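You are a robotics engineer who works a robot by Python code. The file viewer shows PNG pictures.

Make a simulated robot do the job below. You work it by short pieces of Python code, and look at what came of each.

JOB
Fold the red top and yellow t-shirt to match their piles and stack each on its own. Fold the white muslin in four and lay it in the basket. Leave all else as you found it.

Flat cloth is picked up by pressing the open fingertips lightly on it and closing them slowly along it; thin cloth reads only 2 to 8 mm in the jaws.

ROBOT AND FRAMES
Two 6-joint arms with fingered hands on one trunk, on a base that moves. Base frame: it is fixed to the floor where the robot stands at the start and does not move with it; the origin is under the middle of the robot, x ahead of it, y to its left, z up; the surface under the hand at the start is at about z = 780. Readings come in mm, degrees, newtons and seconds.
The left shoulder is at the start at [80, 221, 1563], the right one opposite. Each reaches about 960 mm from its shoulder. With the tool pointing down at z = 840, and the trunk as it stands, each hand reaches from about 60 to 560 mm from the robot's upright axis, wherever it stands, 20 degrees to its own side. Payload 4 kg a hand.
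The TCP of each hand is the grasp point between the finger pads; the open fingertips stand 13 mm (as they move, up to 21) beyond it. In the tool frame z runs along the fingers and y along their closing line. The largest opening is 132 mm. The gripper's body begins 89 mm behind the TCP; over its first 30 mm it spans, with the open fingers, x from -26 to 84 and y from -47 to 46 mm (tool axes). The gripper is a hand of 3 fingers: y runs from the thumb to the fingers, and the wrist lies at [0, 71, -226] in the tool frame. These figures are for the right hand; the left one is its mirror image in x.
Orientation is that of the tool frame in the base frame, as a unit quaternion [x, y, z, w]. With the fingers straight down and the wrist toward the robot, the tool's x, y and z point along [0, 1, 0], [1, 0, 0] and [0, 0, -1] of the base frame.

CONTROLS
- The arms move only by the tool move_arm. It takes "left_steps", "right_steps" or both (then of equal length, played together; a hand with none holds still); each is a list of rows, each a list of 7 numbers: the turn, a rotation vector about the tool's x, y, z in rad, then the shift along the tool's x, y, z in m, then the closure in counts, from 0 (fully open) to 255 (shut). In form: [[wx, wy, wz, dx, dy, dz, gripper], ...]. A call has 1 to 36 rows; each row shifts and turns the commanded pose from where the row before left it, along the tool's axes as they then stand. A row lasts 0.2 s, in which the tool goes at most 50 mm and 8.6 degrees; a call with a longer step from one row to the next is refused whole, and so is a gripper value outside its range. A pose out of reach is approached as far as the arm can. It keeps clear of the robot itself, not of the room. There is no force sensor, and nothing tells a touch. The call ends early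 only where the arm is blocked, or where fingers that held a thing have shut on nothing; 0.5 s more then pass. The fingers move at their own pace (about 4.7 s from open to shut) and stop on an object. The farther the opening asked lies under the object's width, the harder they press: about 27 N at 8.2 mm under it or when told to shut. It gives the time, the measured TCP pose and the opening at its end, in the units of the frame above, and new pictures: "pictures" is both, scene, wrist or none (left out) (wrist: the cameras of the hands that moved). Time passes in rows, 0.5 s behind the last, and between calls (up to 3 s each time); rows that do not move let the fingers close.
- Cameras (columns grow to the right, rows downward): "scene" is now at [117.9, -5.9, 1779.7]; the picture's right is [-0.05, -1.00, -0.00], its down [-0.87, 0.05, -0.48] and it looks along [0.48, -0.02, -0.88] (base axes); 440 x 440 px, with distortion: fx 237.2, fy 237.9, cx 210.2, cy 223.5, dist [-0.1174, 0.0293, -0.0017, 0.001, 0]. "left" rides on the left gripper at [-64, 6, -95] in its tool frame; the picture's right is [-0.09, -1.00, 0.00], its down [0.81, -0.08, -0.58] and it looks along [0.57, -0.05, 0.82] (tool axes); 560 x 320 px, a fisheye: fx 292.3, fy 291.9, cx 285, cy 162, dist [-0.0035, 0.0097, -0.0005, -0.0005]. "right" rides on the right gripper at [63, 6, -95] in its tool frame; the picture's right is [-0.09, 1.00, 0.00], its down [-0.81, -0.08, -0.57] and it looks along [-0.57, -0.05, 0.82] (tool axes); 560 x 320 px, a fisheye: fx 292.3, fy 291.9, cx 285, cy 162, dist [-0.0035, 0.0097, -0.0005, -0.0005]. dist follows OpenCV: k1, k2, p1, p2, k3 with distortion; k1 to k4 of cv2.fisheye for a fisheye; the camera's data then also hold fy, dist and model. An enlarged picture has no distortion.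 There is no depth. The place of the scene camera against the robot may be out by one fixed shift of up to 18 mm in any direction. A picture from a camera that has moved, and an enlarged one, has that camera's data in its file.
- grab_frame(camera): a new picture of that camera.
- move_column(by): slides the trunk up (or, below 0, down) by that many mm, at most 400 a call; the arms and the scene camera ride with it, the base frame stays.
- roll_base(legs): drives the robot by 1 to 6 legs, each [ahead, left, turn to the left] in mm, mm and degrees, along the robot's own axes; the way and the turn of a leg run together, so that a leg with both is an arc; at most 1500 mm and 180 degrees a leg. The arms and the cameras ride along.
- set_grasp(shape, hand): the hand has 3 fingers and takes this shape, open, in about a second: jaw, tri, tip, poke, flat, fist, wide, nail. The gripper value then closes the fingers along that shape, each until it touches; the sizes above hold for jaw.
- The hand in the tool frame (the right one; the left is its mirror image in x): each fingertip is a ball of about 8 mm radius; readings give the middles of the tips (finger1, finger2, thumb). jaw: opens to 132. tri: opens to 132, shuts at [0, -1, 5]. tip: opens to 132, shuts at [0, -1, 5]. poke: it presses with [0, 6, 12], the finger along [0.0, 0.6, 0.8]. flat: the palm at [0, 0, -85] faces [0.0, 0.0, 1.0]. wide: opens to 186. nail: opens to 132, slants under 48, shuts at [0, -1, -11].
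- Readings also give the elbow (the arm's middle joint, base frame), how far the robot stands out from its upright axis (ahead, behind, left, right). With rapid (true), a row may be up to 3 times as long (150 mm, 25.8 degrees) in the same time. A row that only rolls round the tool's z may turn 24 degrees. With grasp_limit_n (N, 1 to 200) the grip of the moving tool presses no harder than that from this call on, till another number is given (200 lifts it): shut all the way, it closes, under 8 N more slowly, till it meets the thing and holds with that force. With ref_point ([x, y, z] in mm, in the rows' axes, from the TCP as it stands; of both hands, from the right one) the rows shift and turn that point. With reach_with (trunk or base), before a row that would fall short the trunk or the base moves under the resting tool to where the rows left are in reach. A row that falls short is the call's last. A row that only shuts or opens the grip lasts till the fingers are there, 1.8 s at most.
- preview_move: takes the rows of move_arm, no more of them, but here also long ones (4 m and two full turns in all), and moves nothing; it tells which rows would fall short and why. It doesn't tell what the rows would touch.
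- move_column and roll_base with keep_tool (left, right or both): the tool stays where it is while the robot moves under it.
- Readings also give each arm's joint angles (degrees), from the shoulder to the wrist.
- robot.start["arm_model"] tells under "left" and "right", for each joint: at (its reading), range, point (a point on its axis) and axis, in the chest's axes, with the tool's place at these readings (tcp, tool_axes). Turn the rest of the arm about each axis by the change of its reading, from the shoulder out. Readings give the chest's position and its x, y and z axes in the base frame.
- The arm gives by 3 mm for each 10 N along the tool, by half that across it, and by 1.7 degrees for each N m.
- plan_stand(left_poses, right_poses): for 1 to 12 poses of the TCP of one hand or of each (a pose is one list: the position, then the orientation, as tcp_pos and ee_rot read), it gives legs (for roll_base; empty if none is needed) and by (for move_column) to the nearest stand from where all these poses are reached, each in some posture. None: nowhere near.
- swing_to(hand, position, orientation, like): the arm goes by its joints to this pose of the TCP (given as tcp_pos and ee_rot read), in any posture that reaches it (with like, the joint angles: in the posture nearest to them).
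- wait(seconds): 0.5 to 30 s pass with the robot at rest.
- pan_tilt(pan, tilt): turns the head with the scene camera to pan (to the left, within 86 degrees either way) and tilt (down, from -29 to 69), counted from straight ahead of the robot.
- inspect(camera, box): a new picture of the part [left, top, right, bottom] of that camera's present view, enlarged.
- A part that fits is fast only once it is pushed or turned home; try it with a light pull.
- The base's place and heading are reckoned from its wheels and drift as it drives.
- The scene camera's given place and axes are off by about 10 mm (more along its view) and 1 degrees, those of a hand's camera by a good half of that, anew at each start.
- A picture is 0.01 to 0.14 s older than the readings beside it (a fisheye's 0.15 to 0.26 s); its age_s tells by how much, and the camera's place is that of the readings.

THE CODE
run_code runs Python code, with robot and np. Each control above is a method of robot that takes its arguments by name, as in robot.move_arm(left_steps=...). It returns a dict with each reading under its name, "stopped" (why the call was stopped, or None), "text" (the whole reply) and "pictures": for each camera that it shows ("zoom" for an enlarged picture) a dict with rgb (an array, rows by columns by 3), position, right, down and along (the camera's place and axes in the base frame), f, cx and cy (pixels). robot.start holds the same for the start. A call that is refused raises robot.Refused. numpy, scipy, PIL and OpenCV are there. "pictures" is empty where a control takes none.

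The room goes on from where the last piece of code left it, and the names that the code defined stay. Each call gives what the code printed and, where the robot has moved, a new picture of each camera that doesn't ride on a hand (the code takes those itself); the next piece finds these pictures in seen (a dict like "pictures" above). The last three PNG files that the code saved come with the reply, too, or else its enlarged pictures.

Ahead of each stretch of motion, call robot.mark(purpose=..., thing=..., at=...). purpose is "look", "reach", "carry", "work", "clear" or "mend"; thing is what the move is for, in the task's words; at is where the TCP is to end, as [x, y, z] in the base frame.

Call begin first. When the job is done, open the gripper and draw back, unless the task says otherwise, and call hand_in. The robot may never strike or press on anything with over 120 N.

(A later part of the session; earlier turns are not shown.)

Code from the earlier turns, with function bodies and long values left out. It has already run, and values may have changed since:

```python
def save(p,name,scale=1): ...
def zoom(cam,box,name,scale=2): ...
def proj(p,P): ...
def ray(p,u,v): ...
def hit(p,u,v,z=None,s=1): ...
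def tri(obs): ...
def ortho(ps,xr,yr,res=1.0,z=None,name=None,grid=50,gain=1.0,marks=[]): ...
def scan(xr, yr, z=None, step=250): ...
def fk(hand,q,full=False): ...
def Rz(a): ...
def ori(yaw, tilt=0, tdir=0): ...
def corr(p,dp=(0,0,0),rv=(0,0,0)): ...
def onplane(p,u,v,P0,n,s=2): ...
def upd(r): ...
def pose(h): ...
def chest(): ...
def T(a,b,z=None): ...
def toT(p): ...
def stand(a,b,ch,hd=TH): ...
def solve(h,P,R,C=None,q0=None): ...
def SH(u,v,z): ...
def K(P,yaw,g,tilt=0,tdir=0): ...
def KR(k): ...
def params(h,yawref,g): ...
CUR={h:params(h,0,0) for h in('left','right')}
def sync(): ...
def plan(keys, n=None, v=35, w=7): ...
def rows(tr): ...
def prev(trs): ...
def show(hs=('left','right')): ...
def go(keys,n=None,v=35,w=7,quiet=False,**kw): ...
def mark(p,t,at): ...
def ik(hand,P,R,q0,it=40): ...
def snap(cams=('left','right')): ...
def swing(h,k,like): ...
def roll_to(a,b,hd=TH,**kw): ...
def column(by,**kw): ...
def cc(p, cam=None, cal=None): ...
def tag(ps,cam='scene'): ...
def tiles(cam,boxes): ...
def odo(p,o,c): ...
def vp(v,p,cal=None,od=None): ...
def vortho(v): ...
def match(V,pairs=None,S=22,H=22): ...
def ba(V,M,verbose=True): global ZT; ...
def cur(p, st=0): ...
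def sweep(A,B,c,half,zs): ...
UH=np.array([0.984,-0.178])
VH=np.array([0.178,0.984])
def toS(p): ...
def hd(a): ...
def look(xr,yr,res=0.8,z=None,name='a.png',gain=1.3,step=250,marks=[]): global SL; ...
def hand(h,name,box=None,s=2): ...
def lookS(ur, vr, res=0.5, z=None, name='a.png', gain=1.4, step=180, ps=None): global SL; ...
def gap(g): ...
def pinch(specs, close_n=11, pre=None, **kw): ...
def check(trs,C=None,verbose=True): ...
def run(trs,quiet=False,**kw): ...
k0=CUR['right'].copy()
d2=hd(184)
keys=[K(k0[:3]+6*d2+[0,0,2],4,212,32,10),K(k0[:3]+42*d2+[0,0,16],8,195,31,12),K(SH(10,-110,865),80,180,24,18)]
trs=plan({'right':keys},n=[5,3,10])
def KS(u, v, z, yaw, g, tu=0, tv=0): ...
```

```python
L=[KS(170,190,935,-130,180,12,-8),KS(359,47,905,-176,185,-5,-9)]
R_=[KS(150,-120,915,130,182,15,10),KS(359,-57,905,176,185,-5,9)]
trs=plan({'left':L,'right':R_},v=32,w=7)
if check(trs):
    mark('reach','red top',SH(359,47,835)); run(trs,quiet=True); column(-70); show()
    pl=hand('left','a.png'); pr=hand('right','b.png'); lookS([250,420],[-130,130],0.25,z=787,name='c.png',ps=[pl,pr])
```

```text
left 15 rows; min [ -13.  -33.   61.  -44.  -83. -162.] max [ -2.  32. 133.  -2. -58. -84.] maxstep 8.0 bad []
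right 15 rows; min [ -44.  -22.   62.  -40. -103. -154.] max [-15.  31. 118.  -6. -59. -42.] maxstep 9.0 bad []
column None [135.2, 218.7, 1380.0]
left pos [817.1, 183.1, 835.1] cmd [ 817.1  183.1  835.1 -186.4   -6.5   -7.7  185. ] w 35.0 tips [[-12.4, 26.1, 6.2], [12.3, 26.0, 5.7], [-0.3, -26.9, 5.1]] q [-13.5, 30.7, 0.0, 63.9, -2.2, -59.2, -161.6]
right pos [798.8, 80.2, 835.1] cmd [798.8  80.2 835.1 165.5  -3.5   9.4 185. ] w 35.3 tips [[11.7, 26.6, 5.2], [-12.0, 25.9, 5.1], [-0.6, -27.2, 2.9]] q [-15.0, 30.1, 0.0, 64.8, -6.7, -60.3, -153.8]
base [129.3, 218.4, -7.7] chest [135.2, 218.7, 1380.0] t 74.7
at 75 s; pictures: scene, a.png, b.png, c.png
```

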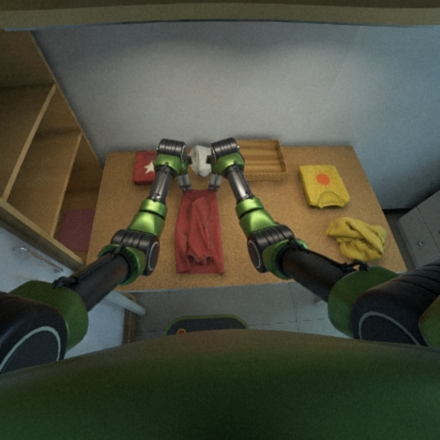

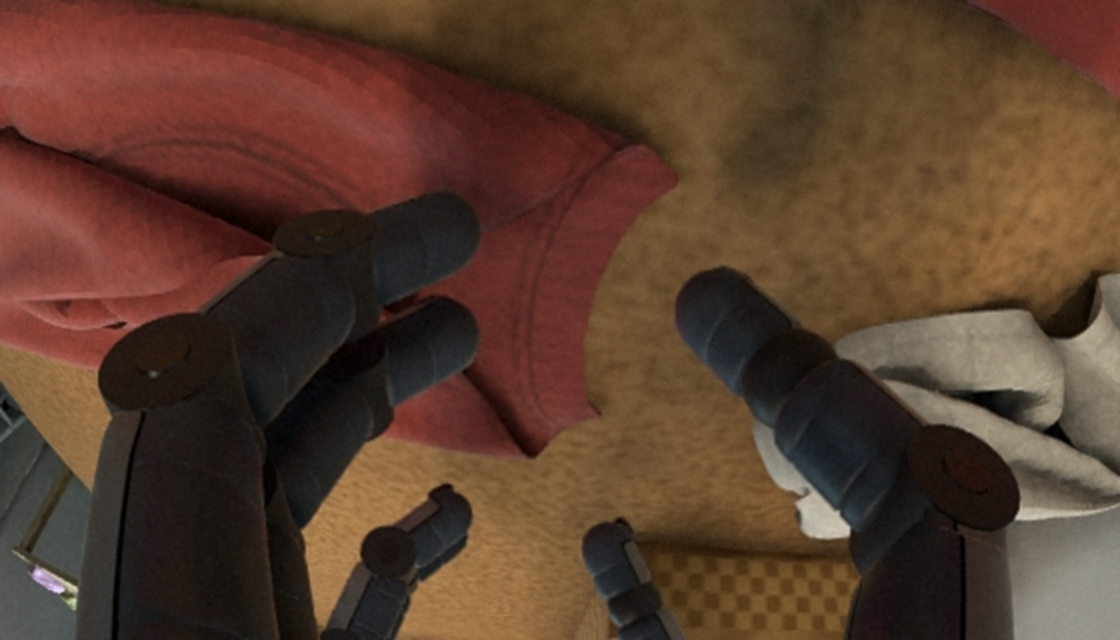

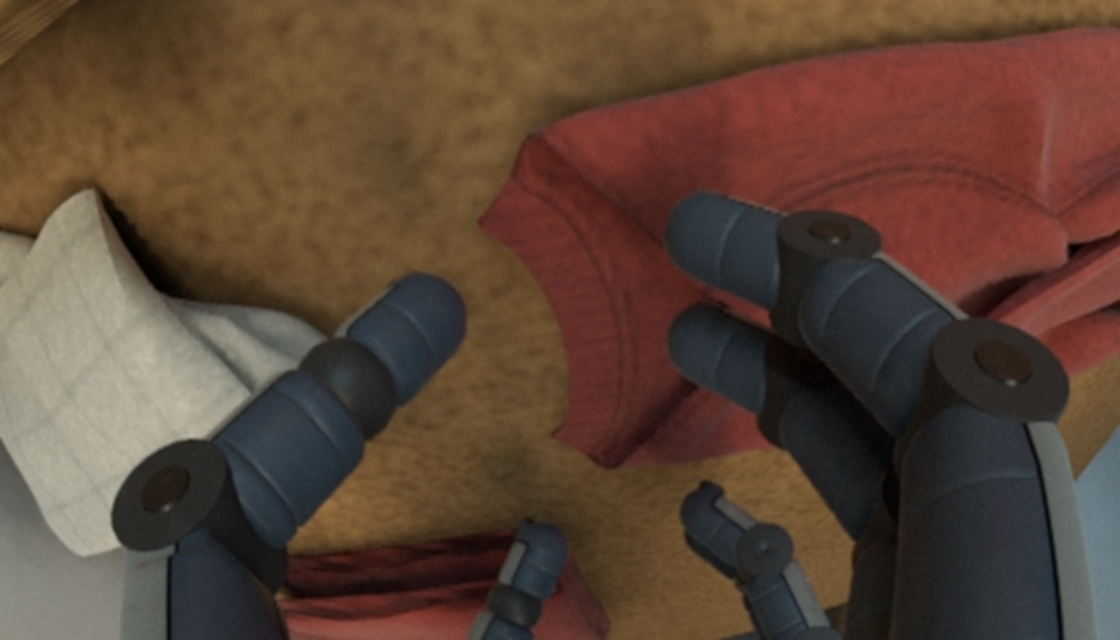

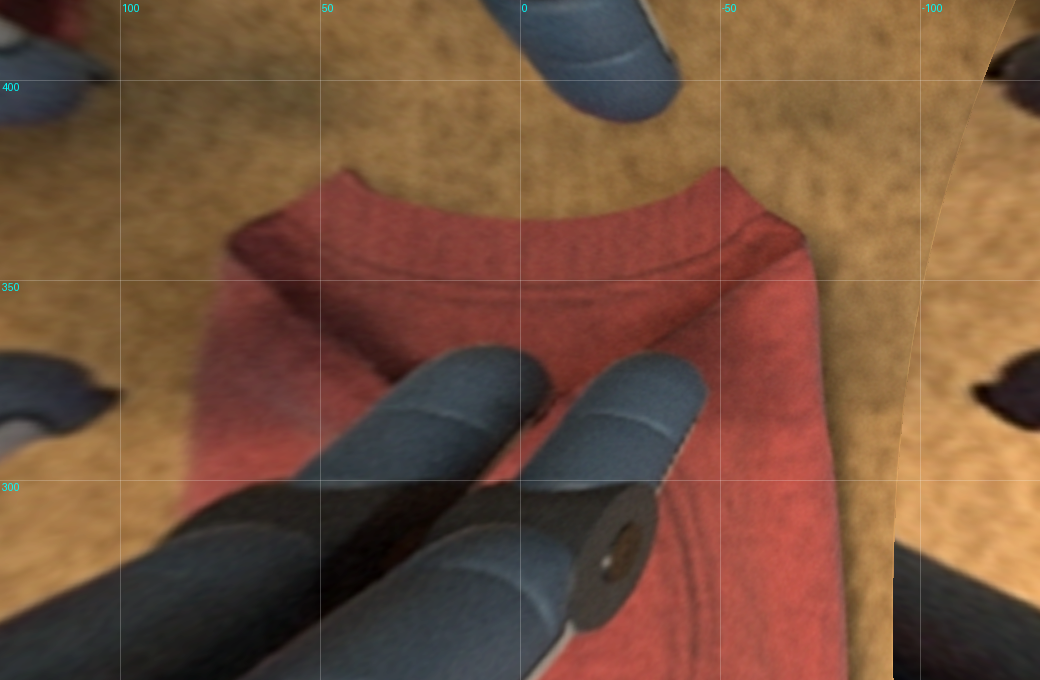

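```python
def both(f): return {'left':f(+1),'right':f(-1)}
VL={1:46,-1:-55}
def f(s):
    v=VL[s]; y=-178*s; tv=-6*s
    return [KS(361,v,806,y,185,-7,tv),KS(361,v,795,y,185,-7,tv),KS(343,v,796.5,y,255,-5,tv),KS(343,v,796.5,y,255,-5,tv)]
mark('reach','red top',SH(343,46,796))
go(both(f),n=[2,2,10,2])
hand('left','a.png',[150,50,410,240]); hand('right','b.png',[150,50,410,240])
```

```text
left pos [800.2, 185.5, 796.2] cmd [ 800.7  185.7  796.5 -188.3   -6.    -5.   255. ] w 2.5 tips [[-12.0, 2.0, 1.7], [13.0, 2.1, 2.2], [-0.7, -0.4, -1.1]] q [-14.7, 28.3, 0.0, 61.2, -4.5, -54.3, -162.3]
right pos [782.2, 86.9, 797.3] cmd [782.7  86.3 796.5 167.7  -3.9   6.8 255. ] w 0.0 tips [[12.5, 0.6, 4.9], [-11.8, -0.4, 4.7], [0.2, -1.3, 2.4]] q [-16.5, 28.2, 0.0, 61.7, -8.6, -55.5, -154.3]
base [129.3, 218.4, -7.7] chest [134.1, 218.8, 1380.1] t 78.5
at 79 s; pictures: scene, a.png, b.png
```

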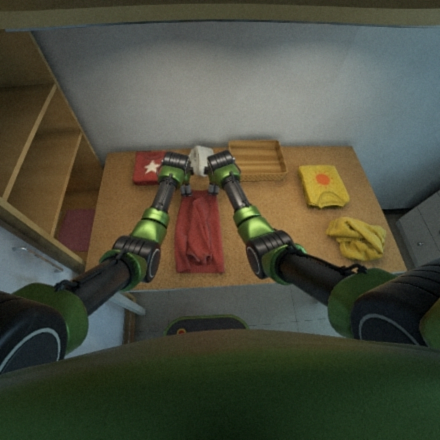

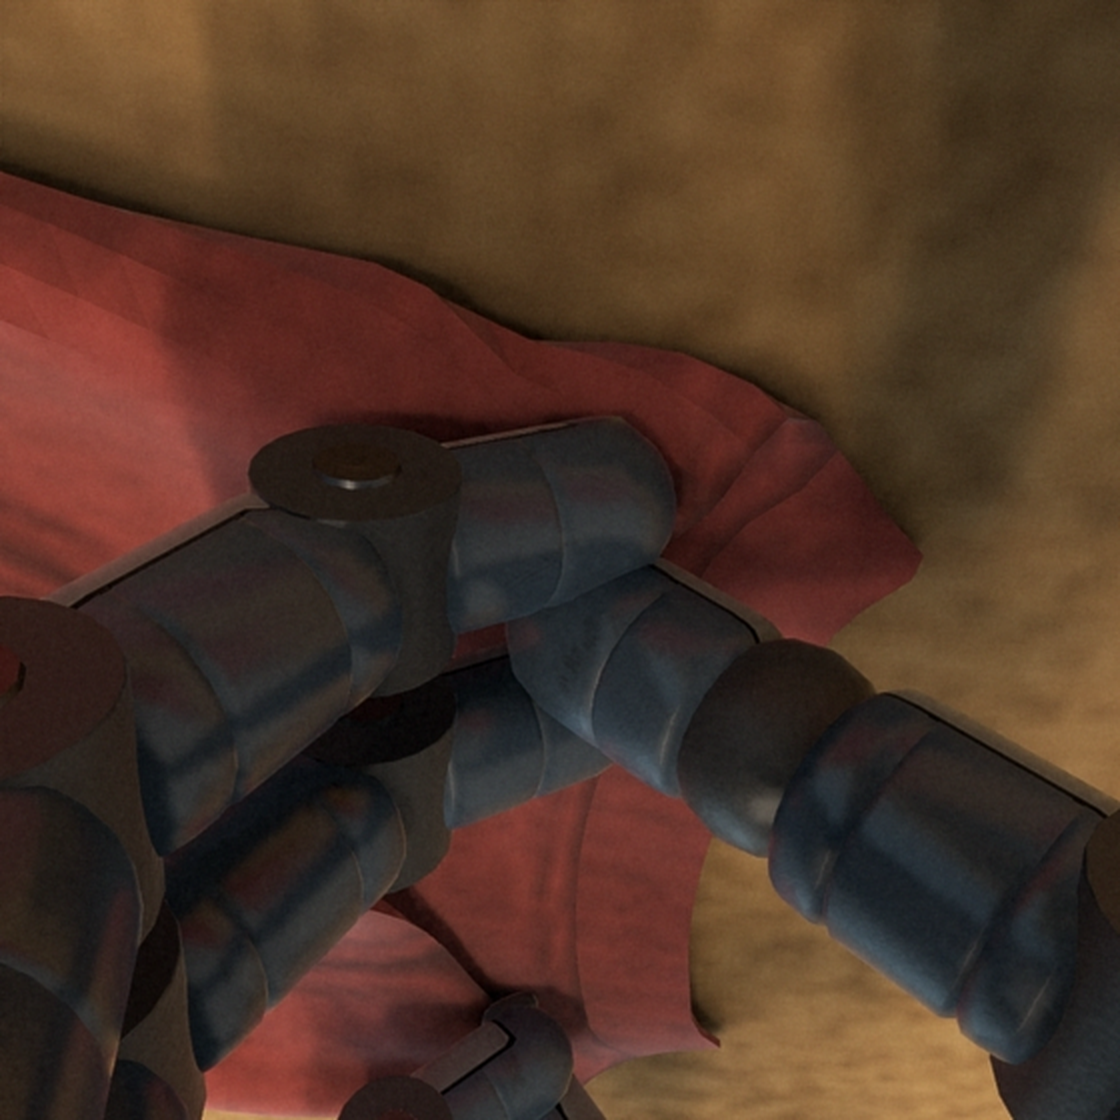

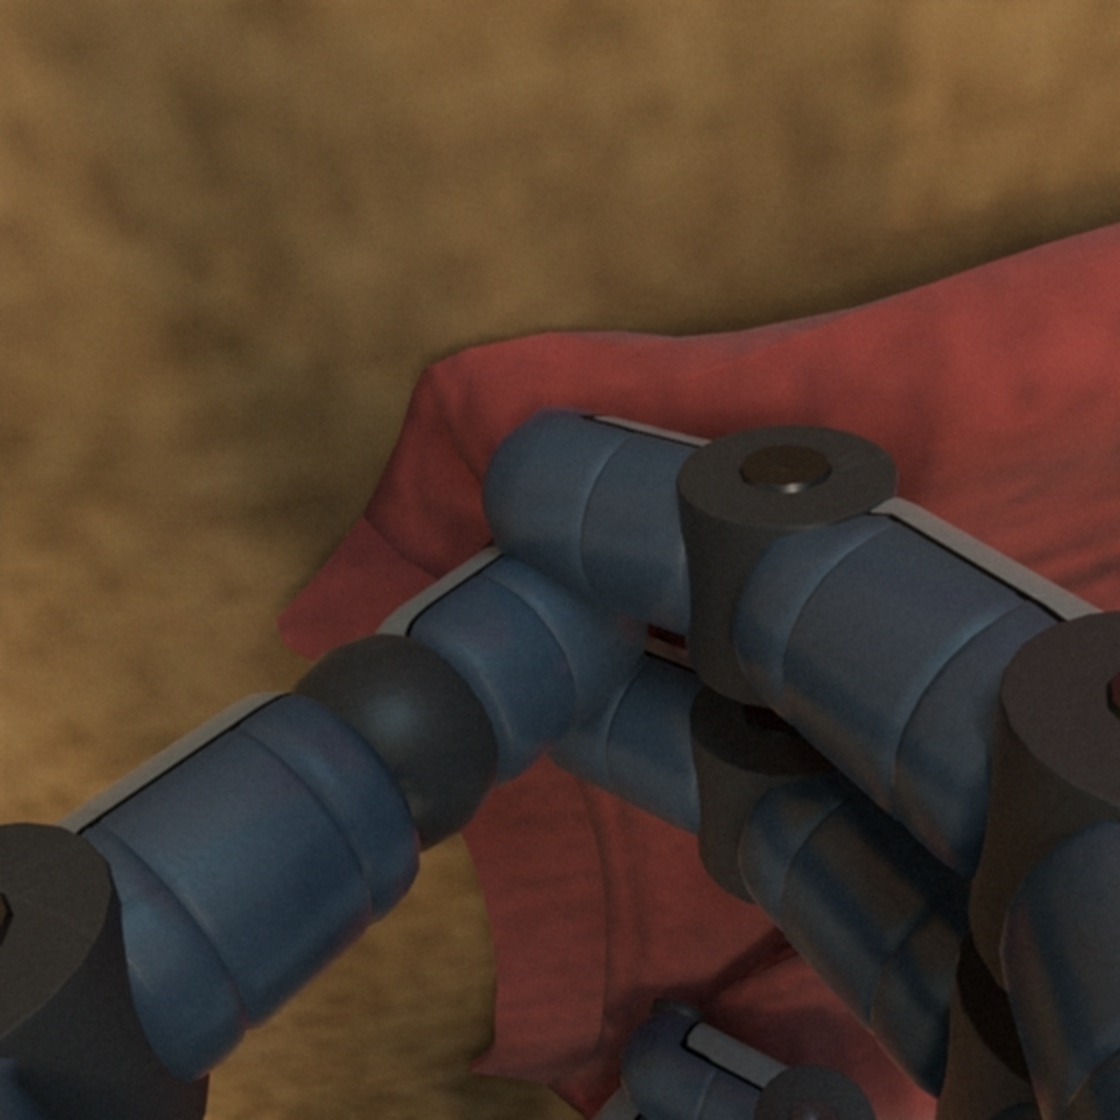

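```python
def tipz(k,thumb=True):
    R=KR(k); y=gap(k[6])/2+8
    if thumb: return k[2]+(R@np.array([0,-y,4.2]))[2]-8
    return min(k[2]+(R@np.array([x,y,5.]))[2]-8 for x in(-12,12))
def atz(k,z,thumb=True):
    k=k.copy(); k[2]+=z-tipz(k,thumb); return k
VL={1:46,-1:-52}
def f(s):
    v=VL[s]; y=-178*s; tv=-4.5*s
    return [KS(343,v,803,y,240,-5,tv),KS(342,v,806,y,180,-6,tv),atz(KS(341,v,795,y,178,-6,tv),779.2)]
mark('mend','red top',SH(341,46,794))
go(both(f),n=[2,6,3])
for h in CUR: print(h,tipz(CUR[h]),tipz(CUR[h],False),pose(h)[0][2]-CUR[h][2])
hand('left','a.png',[150,50,410,240]); hand('right','b.png',[150,50,410,240])
```

```text
left pos [799.6, 185.3, 797.4] cmd [ 798.7  186.1  794.4 -188.3   -6.7   -3.4  178. ] w 39.5 tips [[-12.0, 28.4, 5.0], [11.7, 27.6, 5.2], [-0.1, -27.3, 4.0]] q [-15.2, 29.2, 0.0, 60.1, -6.0, -55.1, -161.6]
right pos [781.7, 89.7, 796.9] cmd [781.3  89.6 794.4 167.7  -5.1   5.5 178. ] w 40.7 tips [[11.7, 27.9, 4.5], [-12.2, 28.5, 4.5], [-0.3, -27.5, 4.7]] q [-17.3, 29.0, 0.0, 60.2, -10.4, -56.0, -153.4]
base [129.3, 218.4, -7.7] chest [132.9, 218.9, 1380.4] t 81.5
left 779.2 783.4931573442158 3.045043350707715
right 779.2 783.4931573442158 2.545043350707715
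at 82 s; pictures: scene, a.png, b.png
```

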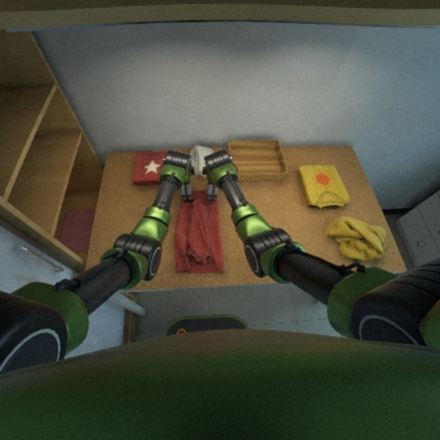

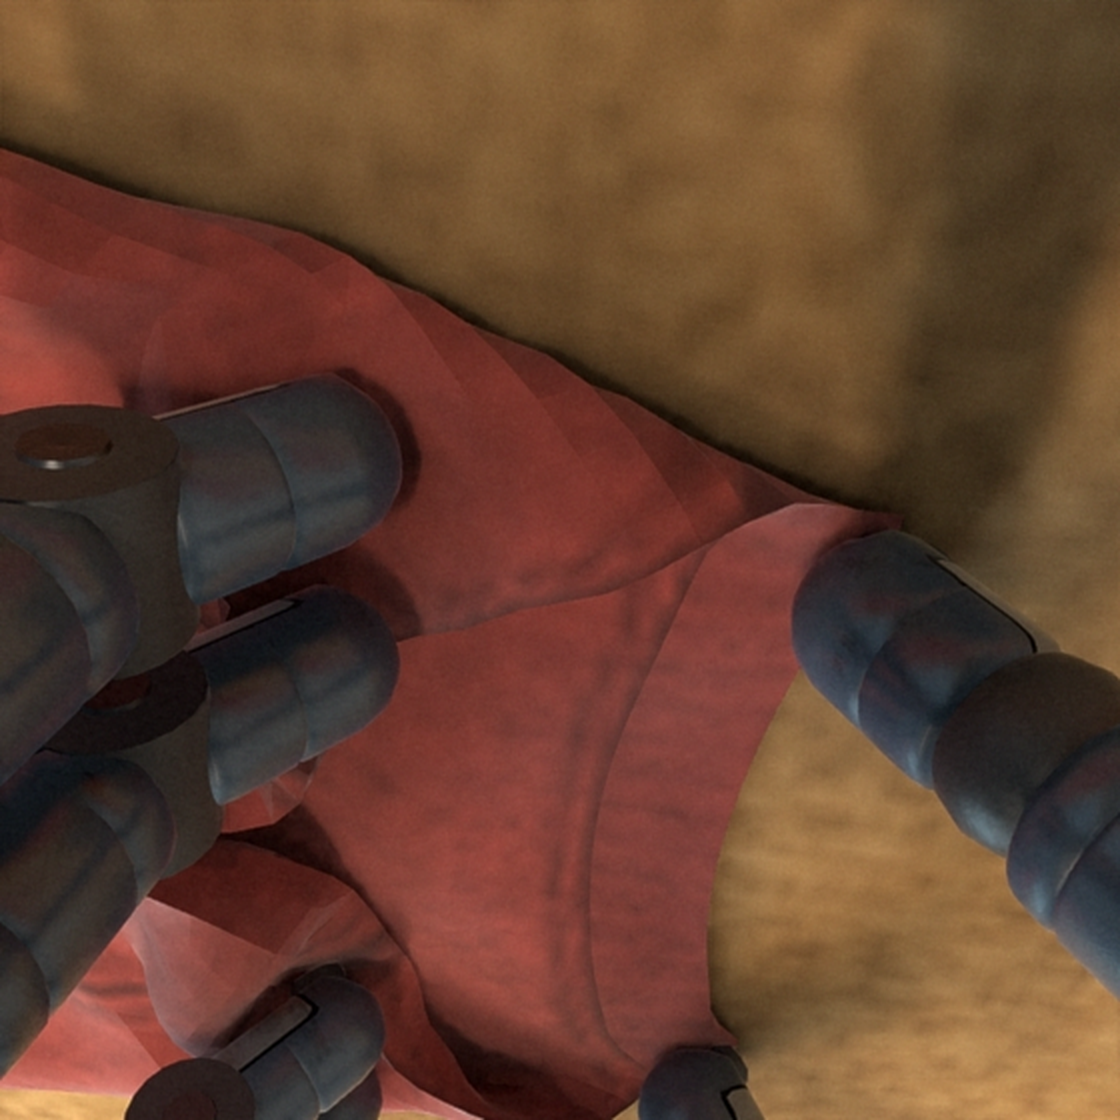

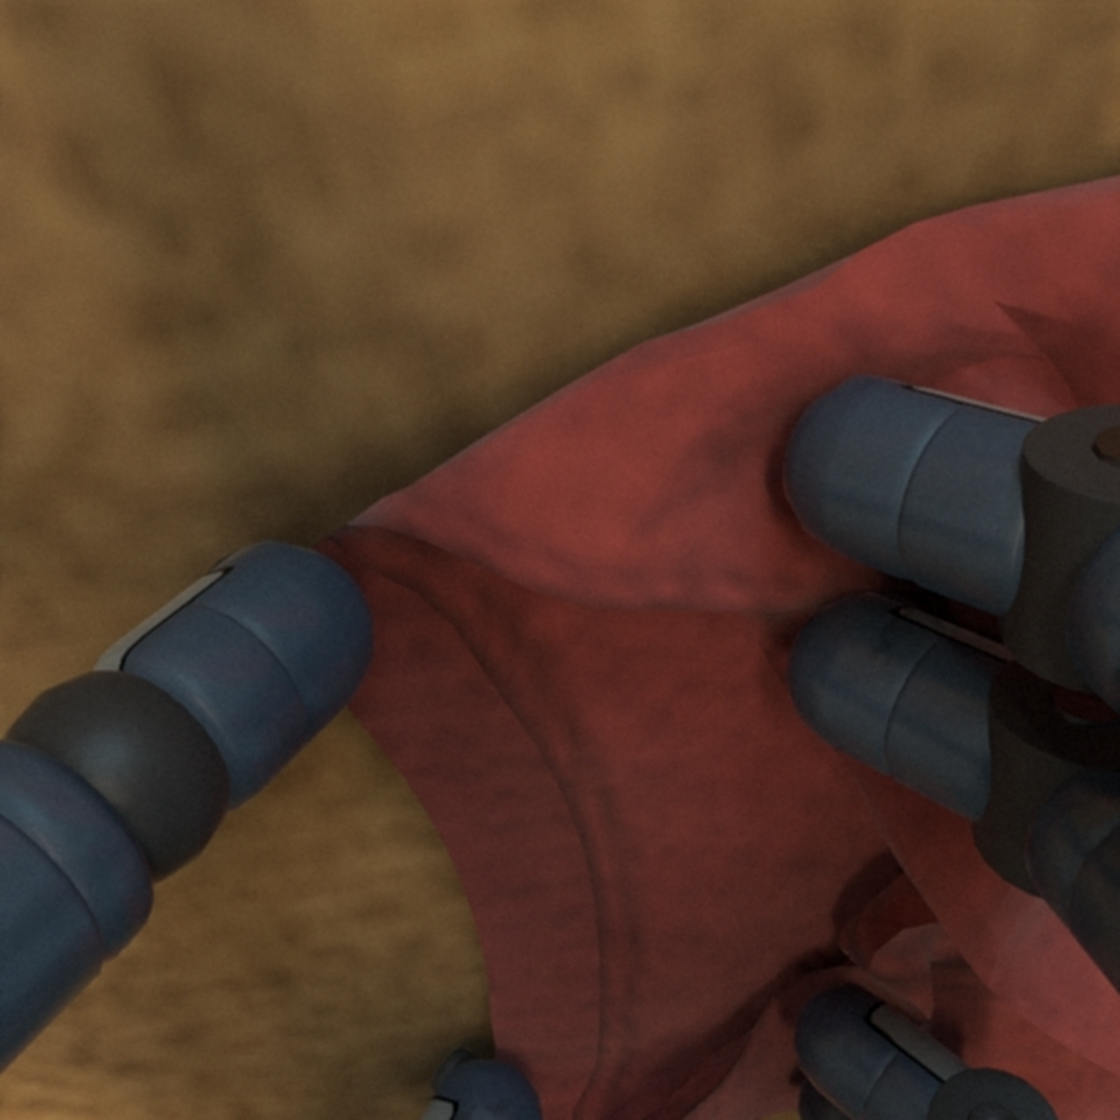

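```python
def f(s):
    v=VL[s]; y=-178*s; tv=-4.5*s
    return [atz(KS(332,v,795,y,216,-7,tv),779.3),atz(KS(323,v,795,y,255,-8,tv),780),atz(KS(323,v,795,y,255,-8,tv),780.5)]
mark('reach','red top',SH(323,46,794))
go(both(f),n=[6,6,2])
hand('left','a.png',[150,50,410,240]); hand('right','b.png',[150,50,410,240])
```

```text
left pos [781.4, 188.7, 795.2] cmd [ 781.   189.3  793.8 -188.3   -8.7   -3.   255. ] w 10.3 tips [[-11.9, 7.7, 1.9], [12.1, 4.8, 1.3], [0.0, -5.7, 0.6]] q [-15.5, 27.2, 0.0, 63.3, -5.5, -58.7, -161.7]
right pos [763.5, 93.2, 794.4] cmd [763.6  92.8 793.8 167.7  -7.1   5.9 255. ] w 11.0 tips [[11.7, 6.2, 1.9], [-12.0, 6.2, 2.0], [0.4, -4.8, -1.0]] q [-17.6, 27.2, 0.0, 63.3, -9.4, -59.3, -153.7]
base [129.3, 218.4, -7.7] chest [134.4, 218.9, 1380.1] t 84.8
at 85 s; pictures: scene, a.png, b.png
```

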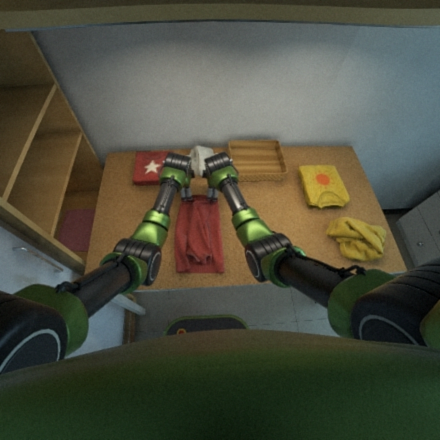

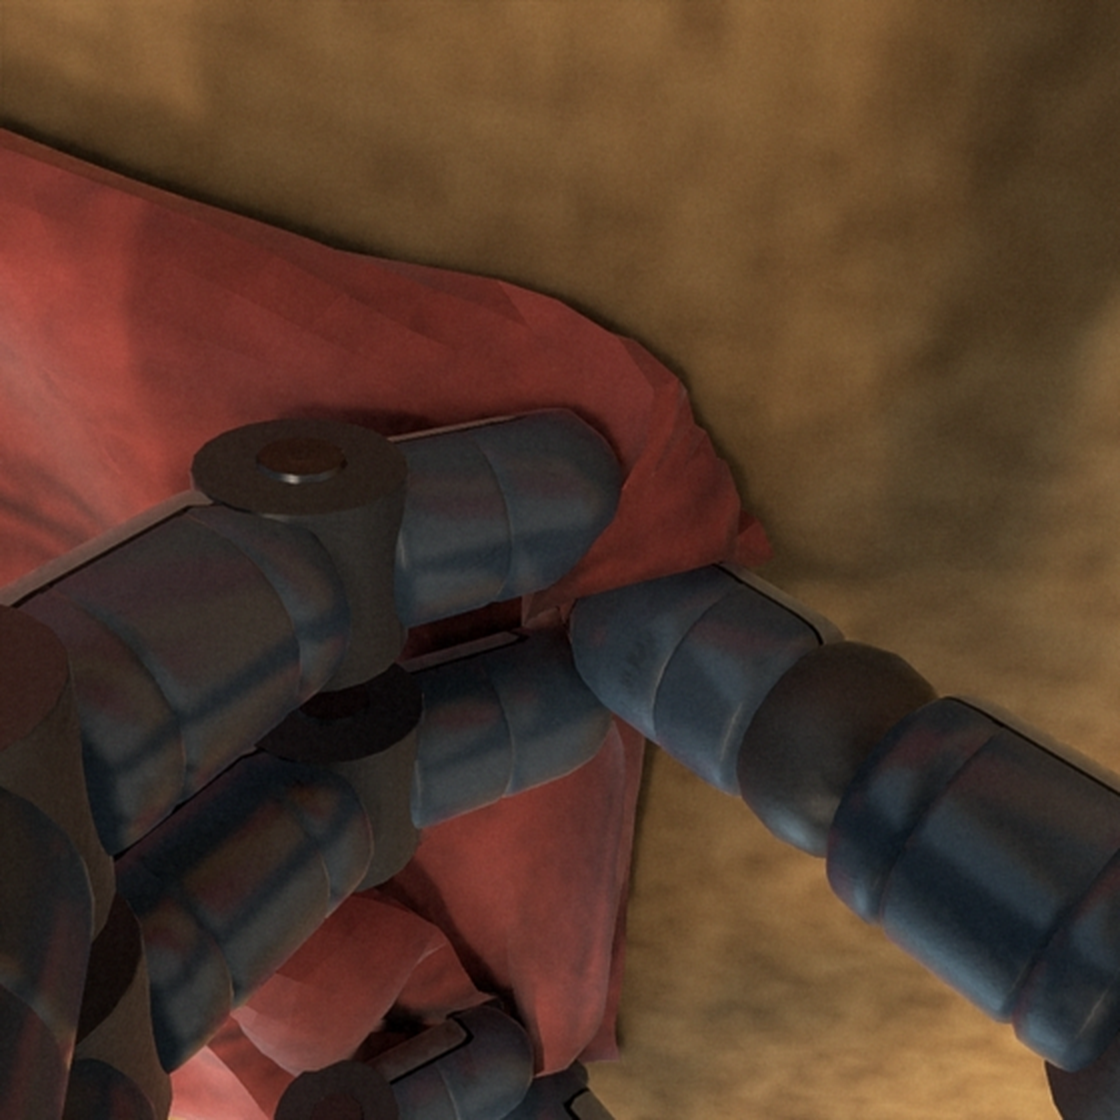

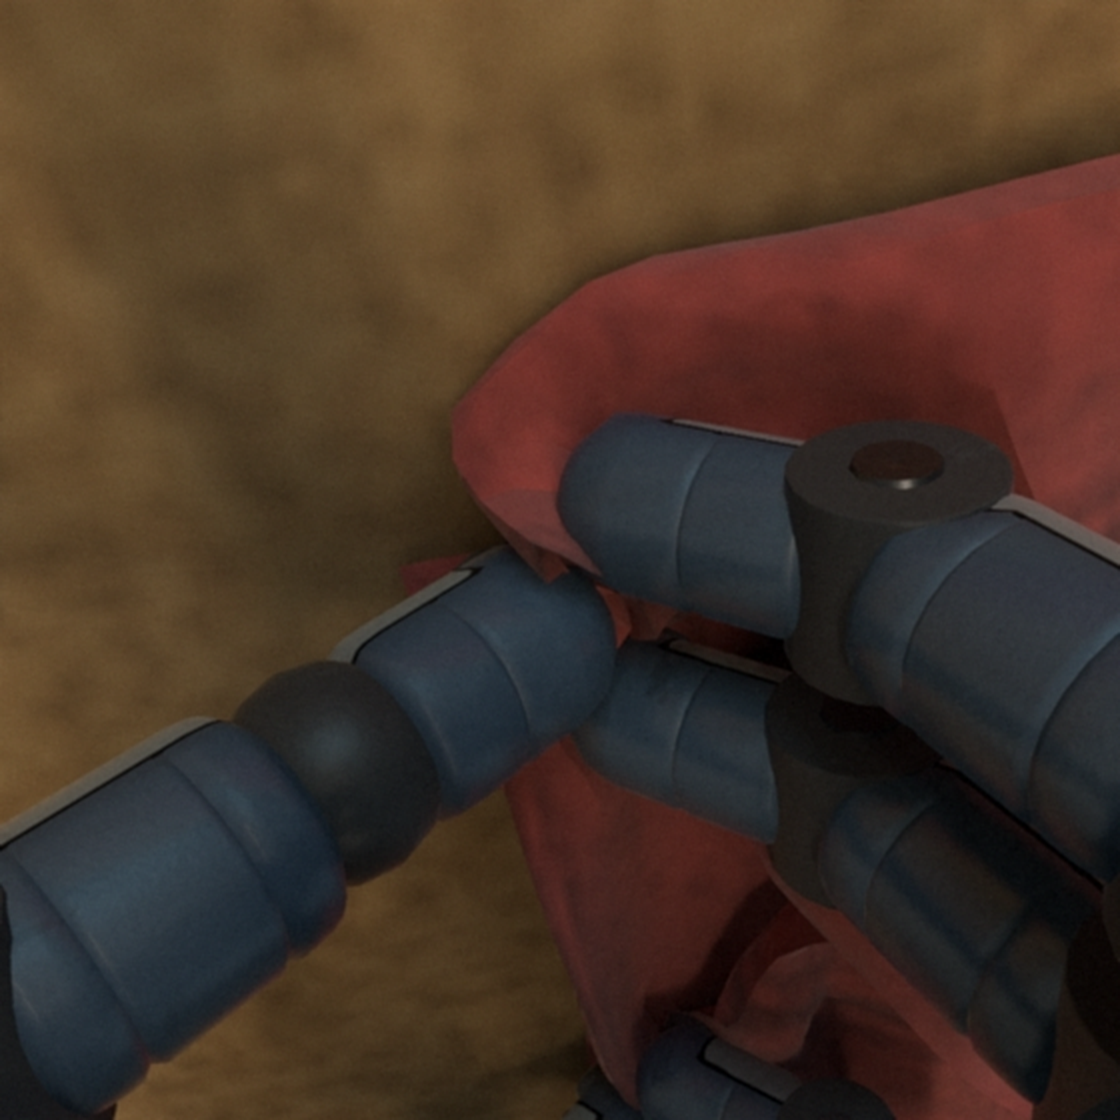

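```python
def f(s):
    v=VL[s]; y=-178*s; tv=-7*s
    return [KS(304,v,836,y,255,-5,tv),KS(250,v,893,y,255,2,tv),KS(187,v,915,y,255,9,tv),KS(122,v,894,y,255,15,tv),KS(70,v,850,y,255,20,tv),KS(48,v,820,y,255,22,tv)]
trs=plan(both(f),v=22)
if check(trs):
    mark('work','red top',SH(48,46,820)); run(trs)
    lookS([-50,300],[-170,170],0.4,z=800); hand('left','b.png'); hand('right','c.png')
```

```text
left 21 rows; min [ -40.  -29.   61.  -46.  -71. -162.] max [ -15.   28.  126.   -3.  -43. -117.] maxstep 7.0 bad []
right 21 rows; min [ -51.  -24.   61.  -54.  -72. -154.] max [ -17.   28.  123.   -8.  -57. -105.] maxstep 6.0 bad []
left pos [509.1, 237.3, 819.8] cmd [ 510.4  238.2  820.  -188.3   20.4  -10.8  255. ] w 9.3 tips [[-11.9, 7.7, 1.9], [12.1, 4.8, 1.3], [-0.2, -4.6, 0.8]] q [-40.9, -29.9, 0.0, 120.3, -47.5, -43.7, -115.2]
right pos [492.0, 141.6, 819.0] cmd [493.  141.8 820.  167.7  22.9   3.  255. ] w 10.6 tips [[11.7, 6.2, 1.9], [-12.0, 6.2, 2.0], [0.4, -4.8, -1.0]] q [-52.0, -24.5, 0.0, 117.0, -54.7, -57.3, -104.3]
base [129.3, 218.4, -7.7] chest [131.2, 219.3, 1380.2] t 89.5
at 93 s; pictures: scene, a.png, b.png, c.png
```

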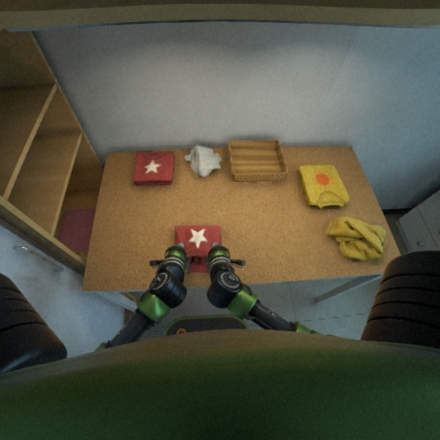

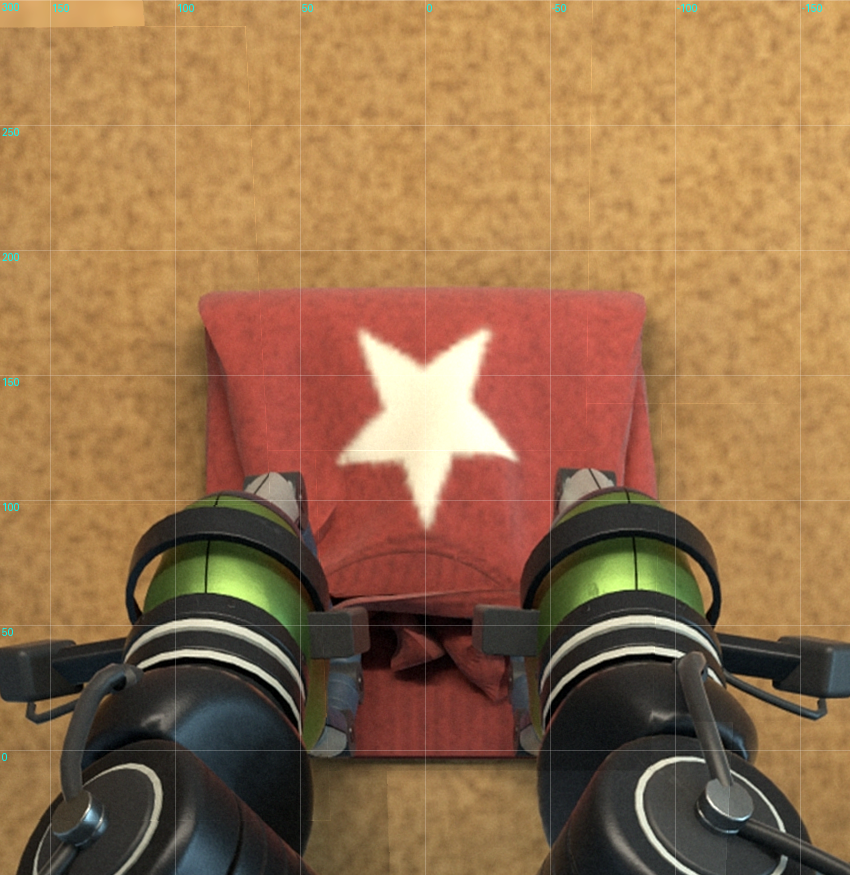

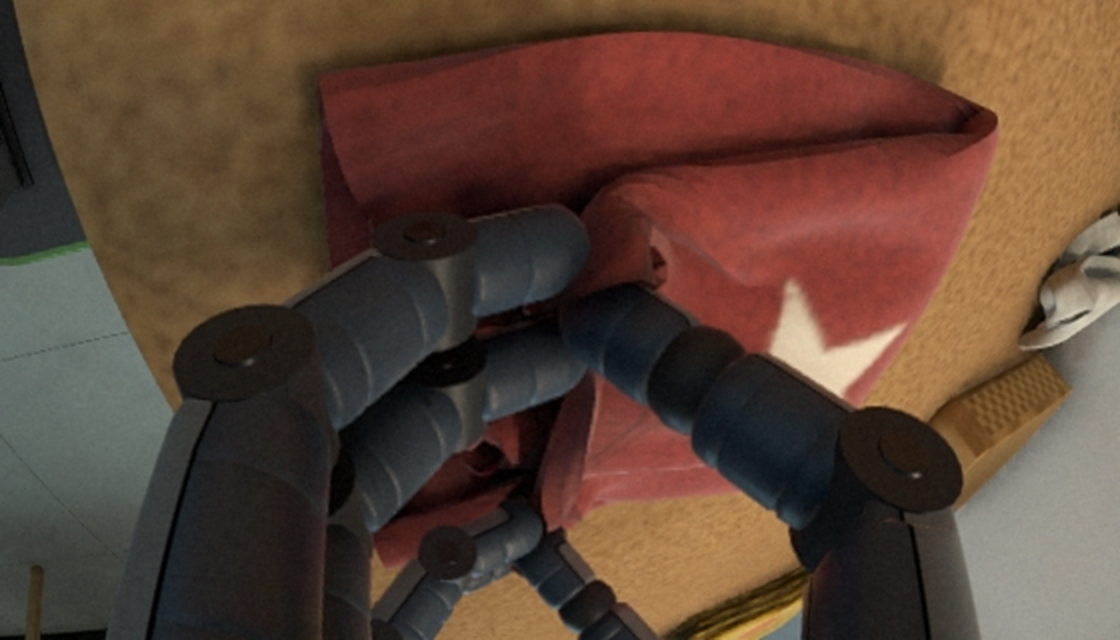

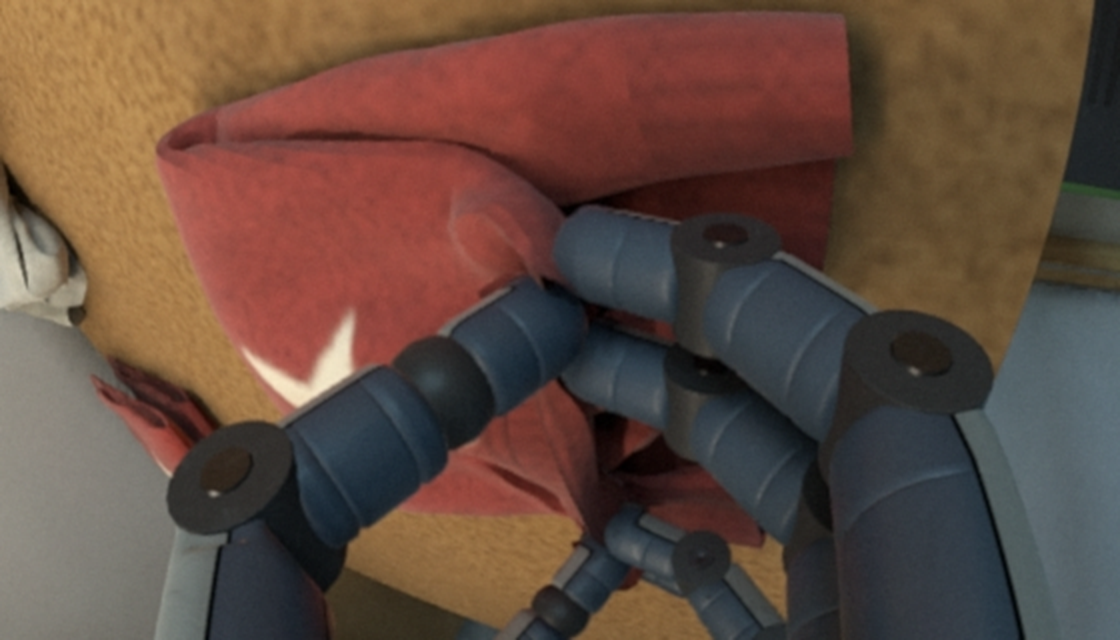

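```python
def f(s):
    v=VL[s]; y=-178*s; tv=-7*s
    return [KS(41,v,817,y,255,16,tv),KS(33,v,816,y,222,6,tv),KS(-8,v,815,y,215,-2,tv),KS(-32,v+10*s,845,y,200,2,tv)]
trs=plan(both(f),n=[2,4,5,3])
if check(trs):
    mark('clear','red top',SH(-32,56,845)); run(trs)
    lookS([-50,300],[-170,170],0.4,z=800); hand('left','b.png'); hand('right','c.png')
```

```text
left 14 rows; min [ -40.  -32.  120.  -46.  -64. -142.] max [ -32.  -23.  132.  -17.  -43. -118.] maxstep 6.0 bad []
right 14 rows; min [ -51.  -26.  117.  -54.  -74. -128.] max [ -43.  -19.  129.  -25.  -57. -106.] maxstep 5.0 bad []
left pos [432.4, 260.6, 844.4] cmd [ 4.335e+02  2.623e+02  8.450e+02 -1.883e+02  7.000e-01 -7.200e+00
  2.000e+02] w 27.6 tips [[-12.0, 22.0, 5.0], [11.7, 22.8, 5.2], [0.2, -22.9, 3.2]] q [-39.3, -32.1, 0.0, 132.4, -22.6, -64.3, -135.2]
right pos [411.1, 146.3, 844.8] cmd [412.5 146.2 845.  167.7   3.2   6.5 200. ] w 26.8 tips [[12.3, 23.6, 6.4], [-12.0, 22.9, 5.8], [-0.2, -23.5, 4.4]] q [-52.0, -26.6, 0.0, 129.3, -31.5, -74.1, -119.9]
base [129.3, 218.4, -7.7] chest [130.7, 219.3, 1380.1] t 96.4
at 96 s; pictures: scene, a.png, b.png, c.png
```

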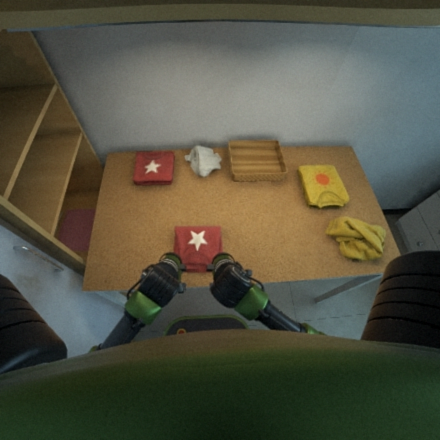

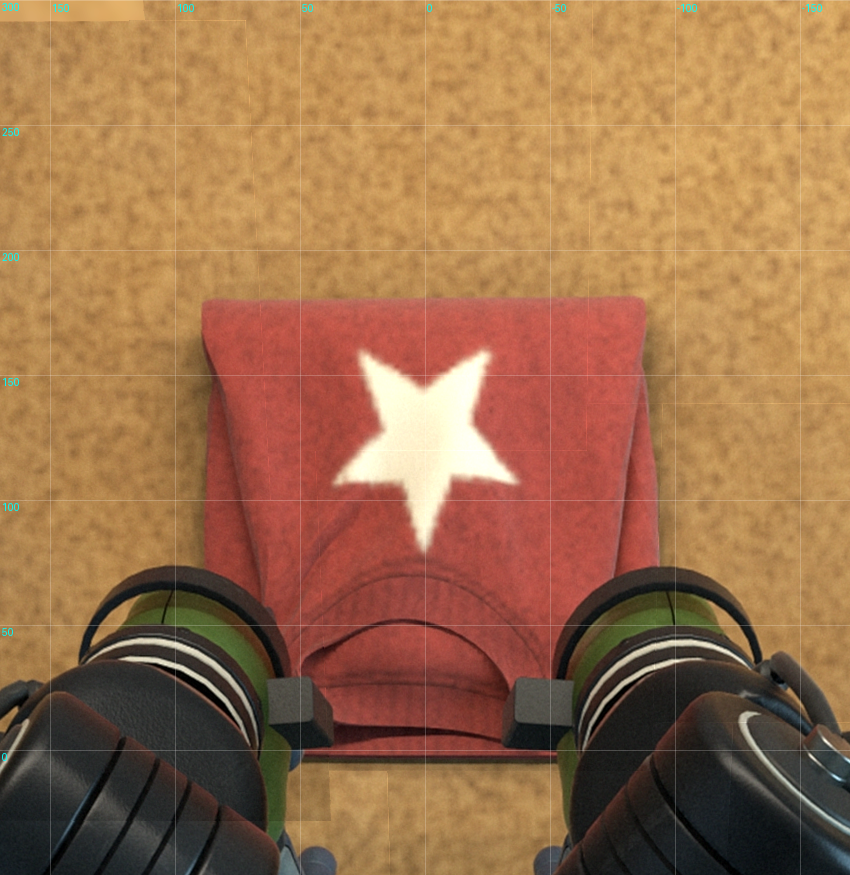

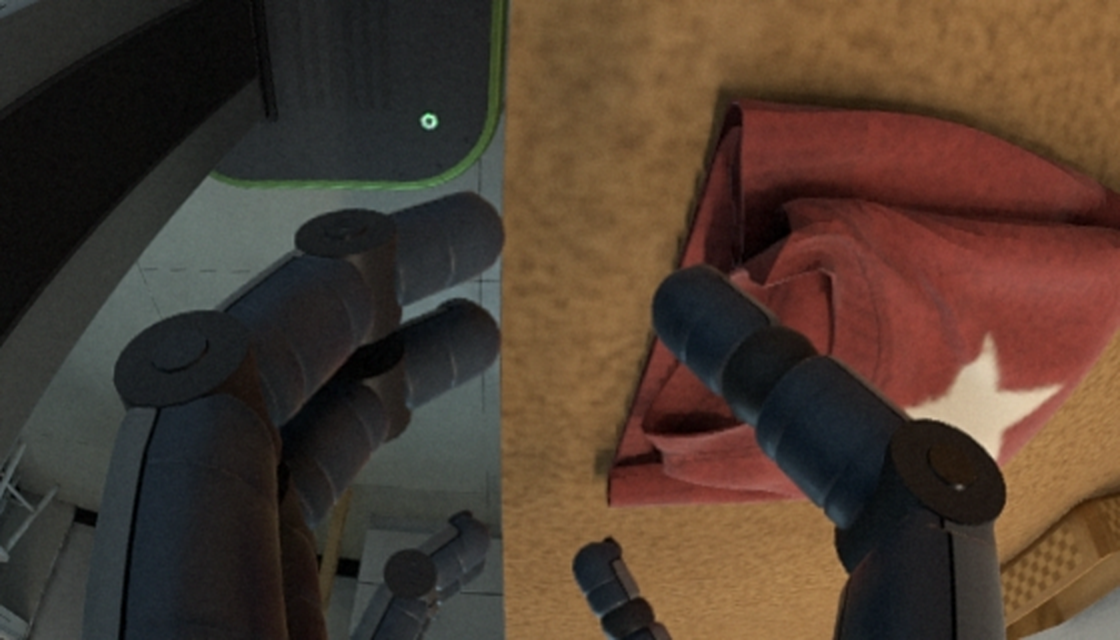

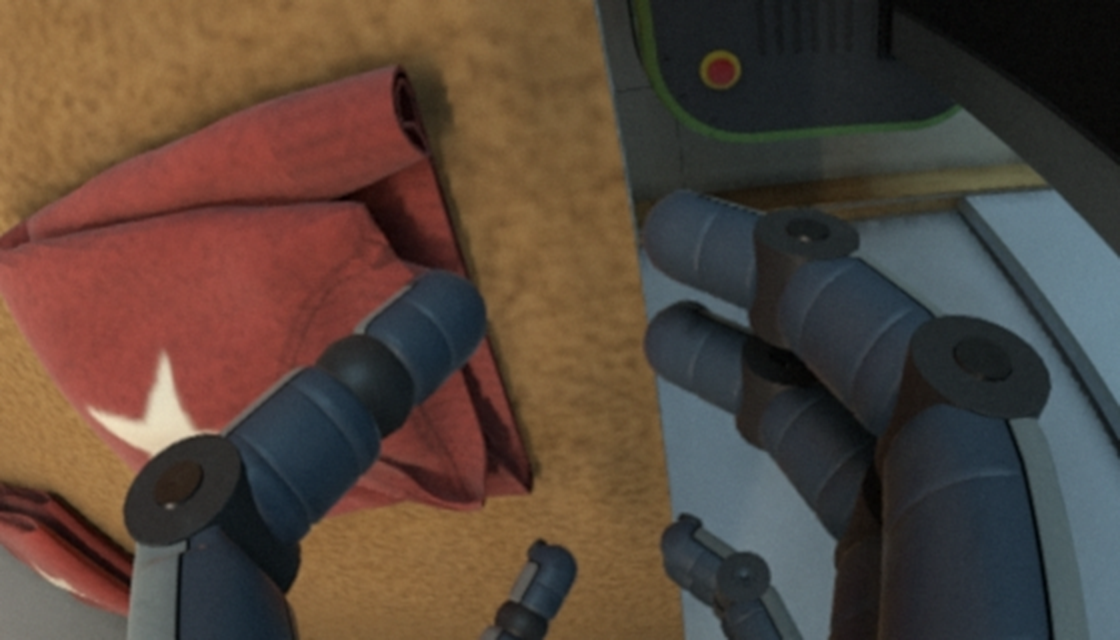

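```python
np.set_printoptions(suppress=True,linewidth=160)
L=[KS(20,45,875,-176,190,2,-5),KS(172,0,850,-174,165,-16,0)]
R_=[KS(-10,-130,868,165,190,6,4),KS(40,-270,885,120,172,14,0)]
trs=plan({'left':L,'right':R_},v=30)
if check(trs):
    mark('reach','red top',SH(172,0,850)); run(trs)
    lookS([-50,300],[-170,170],0.4,z=800); pl=hand('left','b.png'); pr=hand('right','c.png')
    for uv in[(120,0),(140,-15),(60,10)]: print(uv,sweep(SL,[pl],SH(*uv,0),16,np.arange(782,830,1.)))
```

```text
left 10 rows; min [ -38.  -32.   93.  -22.  -86. -152.] max [ -27.   14.  132.  -13.  -64. -137.] maxstep 7.0 bad []
right 10 rows; min [ -51.  -31.  129.  -42.  -82. -121.] max [ -12.  -26.  136.  -31.  -74. -105.] maxstep 5.0 bad []
left pos [623.7, 169.9, 849.7] cmd [ 624.2  170.9  850.  -184.3  -15.7    2.8  165. ] w 44.5 tips [[-12.2, 31.4, 6.3], [11.8, 31.1, 5.1], [0.2, -32.5, 5.3]] q [-27.3, 13.0, 0.0, 93.9, -13.5, -86.7, -151.3]
right pos [445.1, -71.4, 883.7] cmd [446.3 -71.3 885.  109.7  13.8  -2.5 172. ] w 41.6 tips [[12.3, 29.1, 4.8], [-12.5, 29.1, 5.6], [0.0, -30.2, 4.7]] q [-12.2, -29.6, 0.0, 135.8, -42.0, -81.6, -103.7]
base [129.3, 218.4, -7.7] chest [132.1, 218.3, 1380.2] t 99.7
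(120, 0) (np.float64(822.0), 0.43)
(140, -15) (np.float64(823.0), 0.7)
(60, 10) (np.float64(816.0), 0.84)
at 100 s; pictures: scene, a.png, b.png, c.png
```

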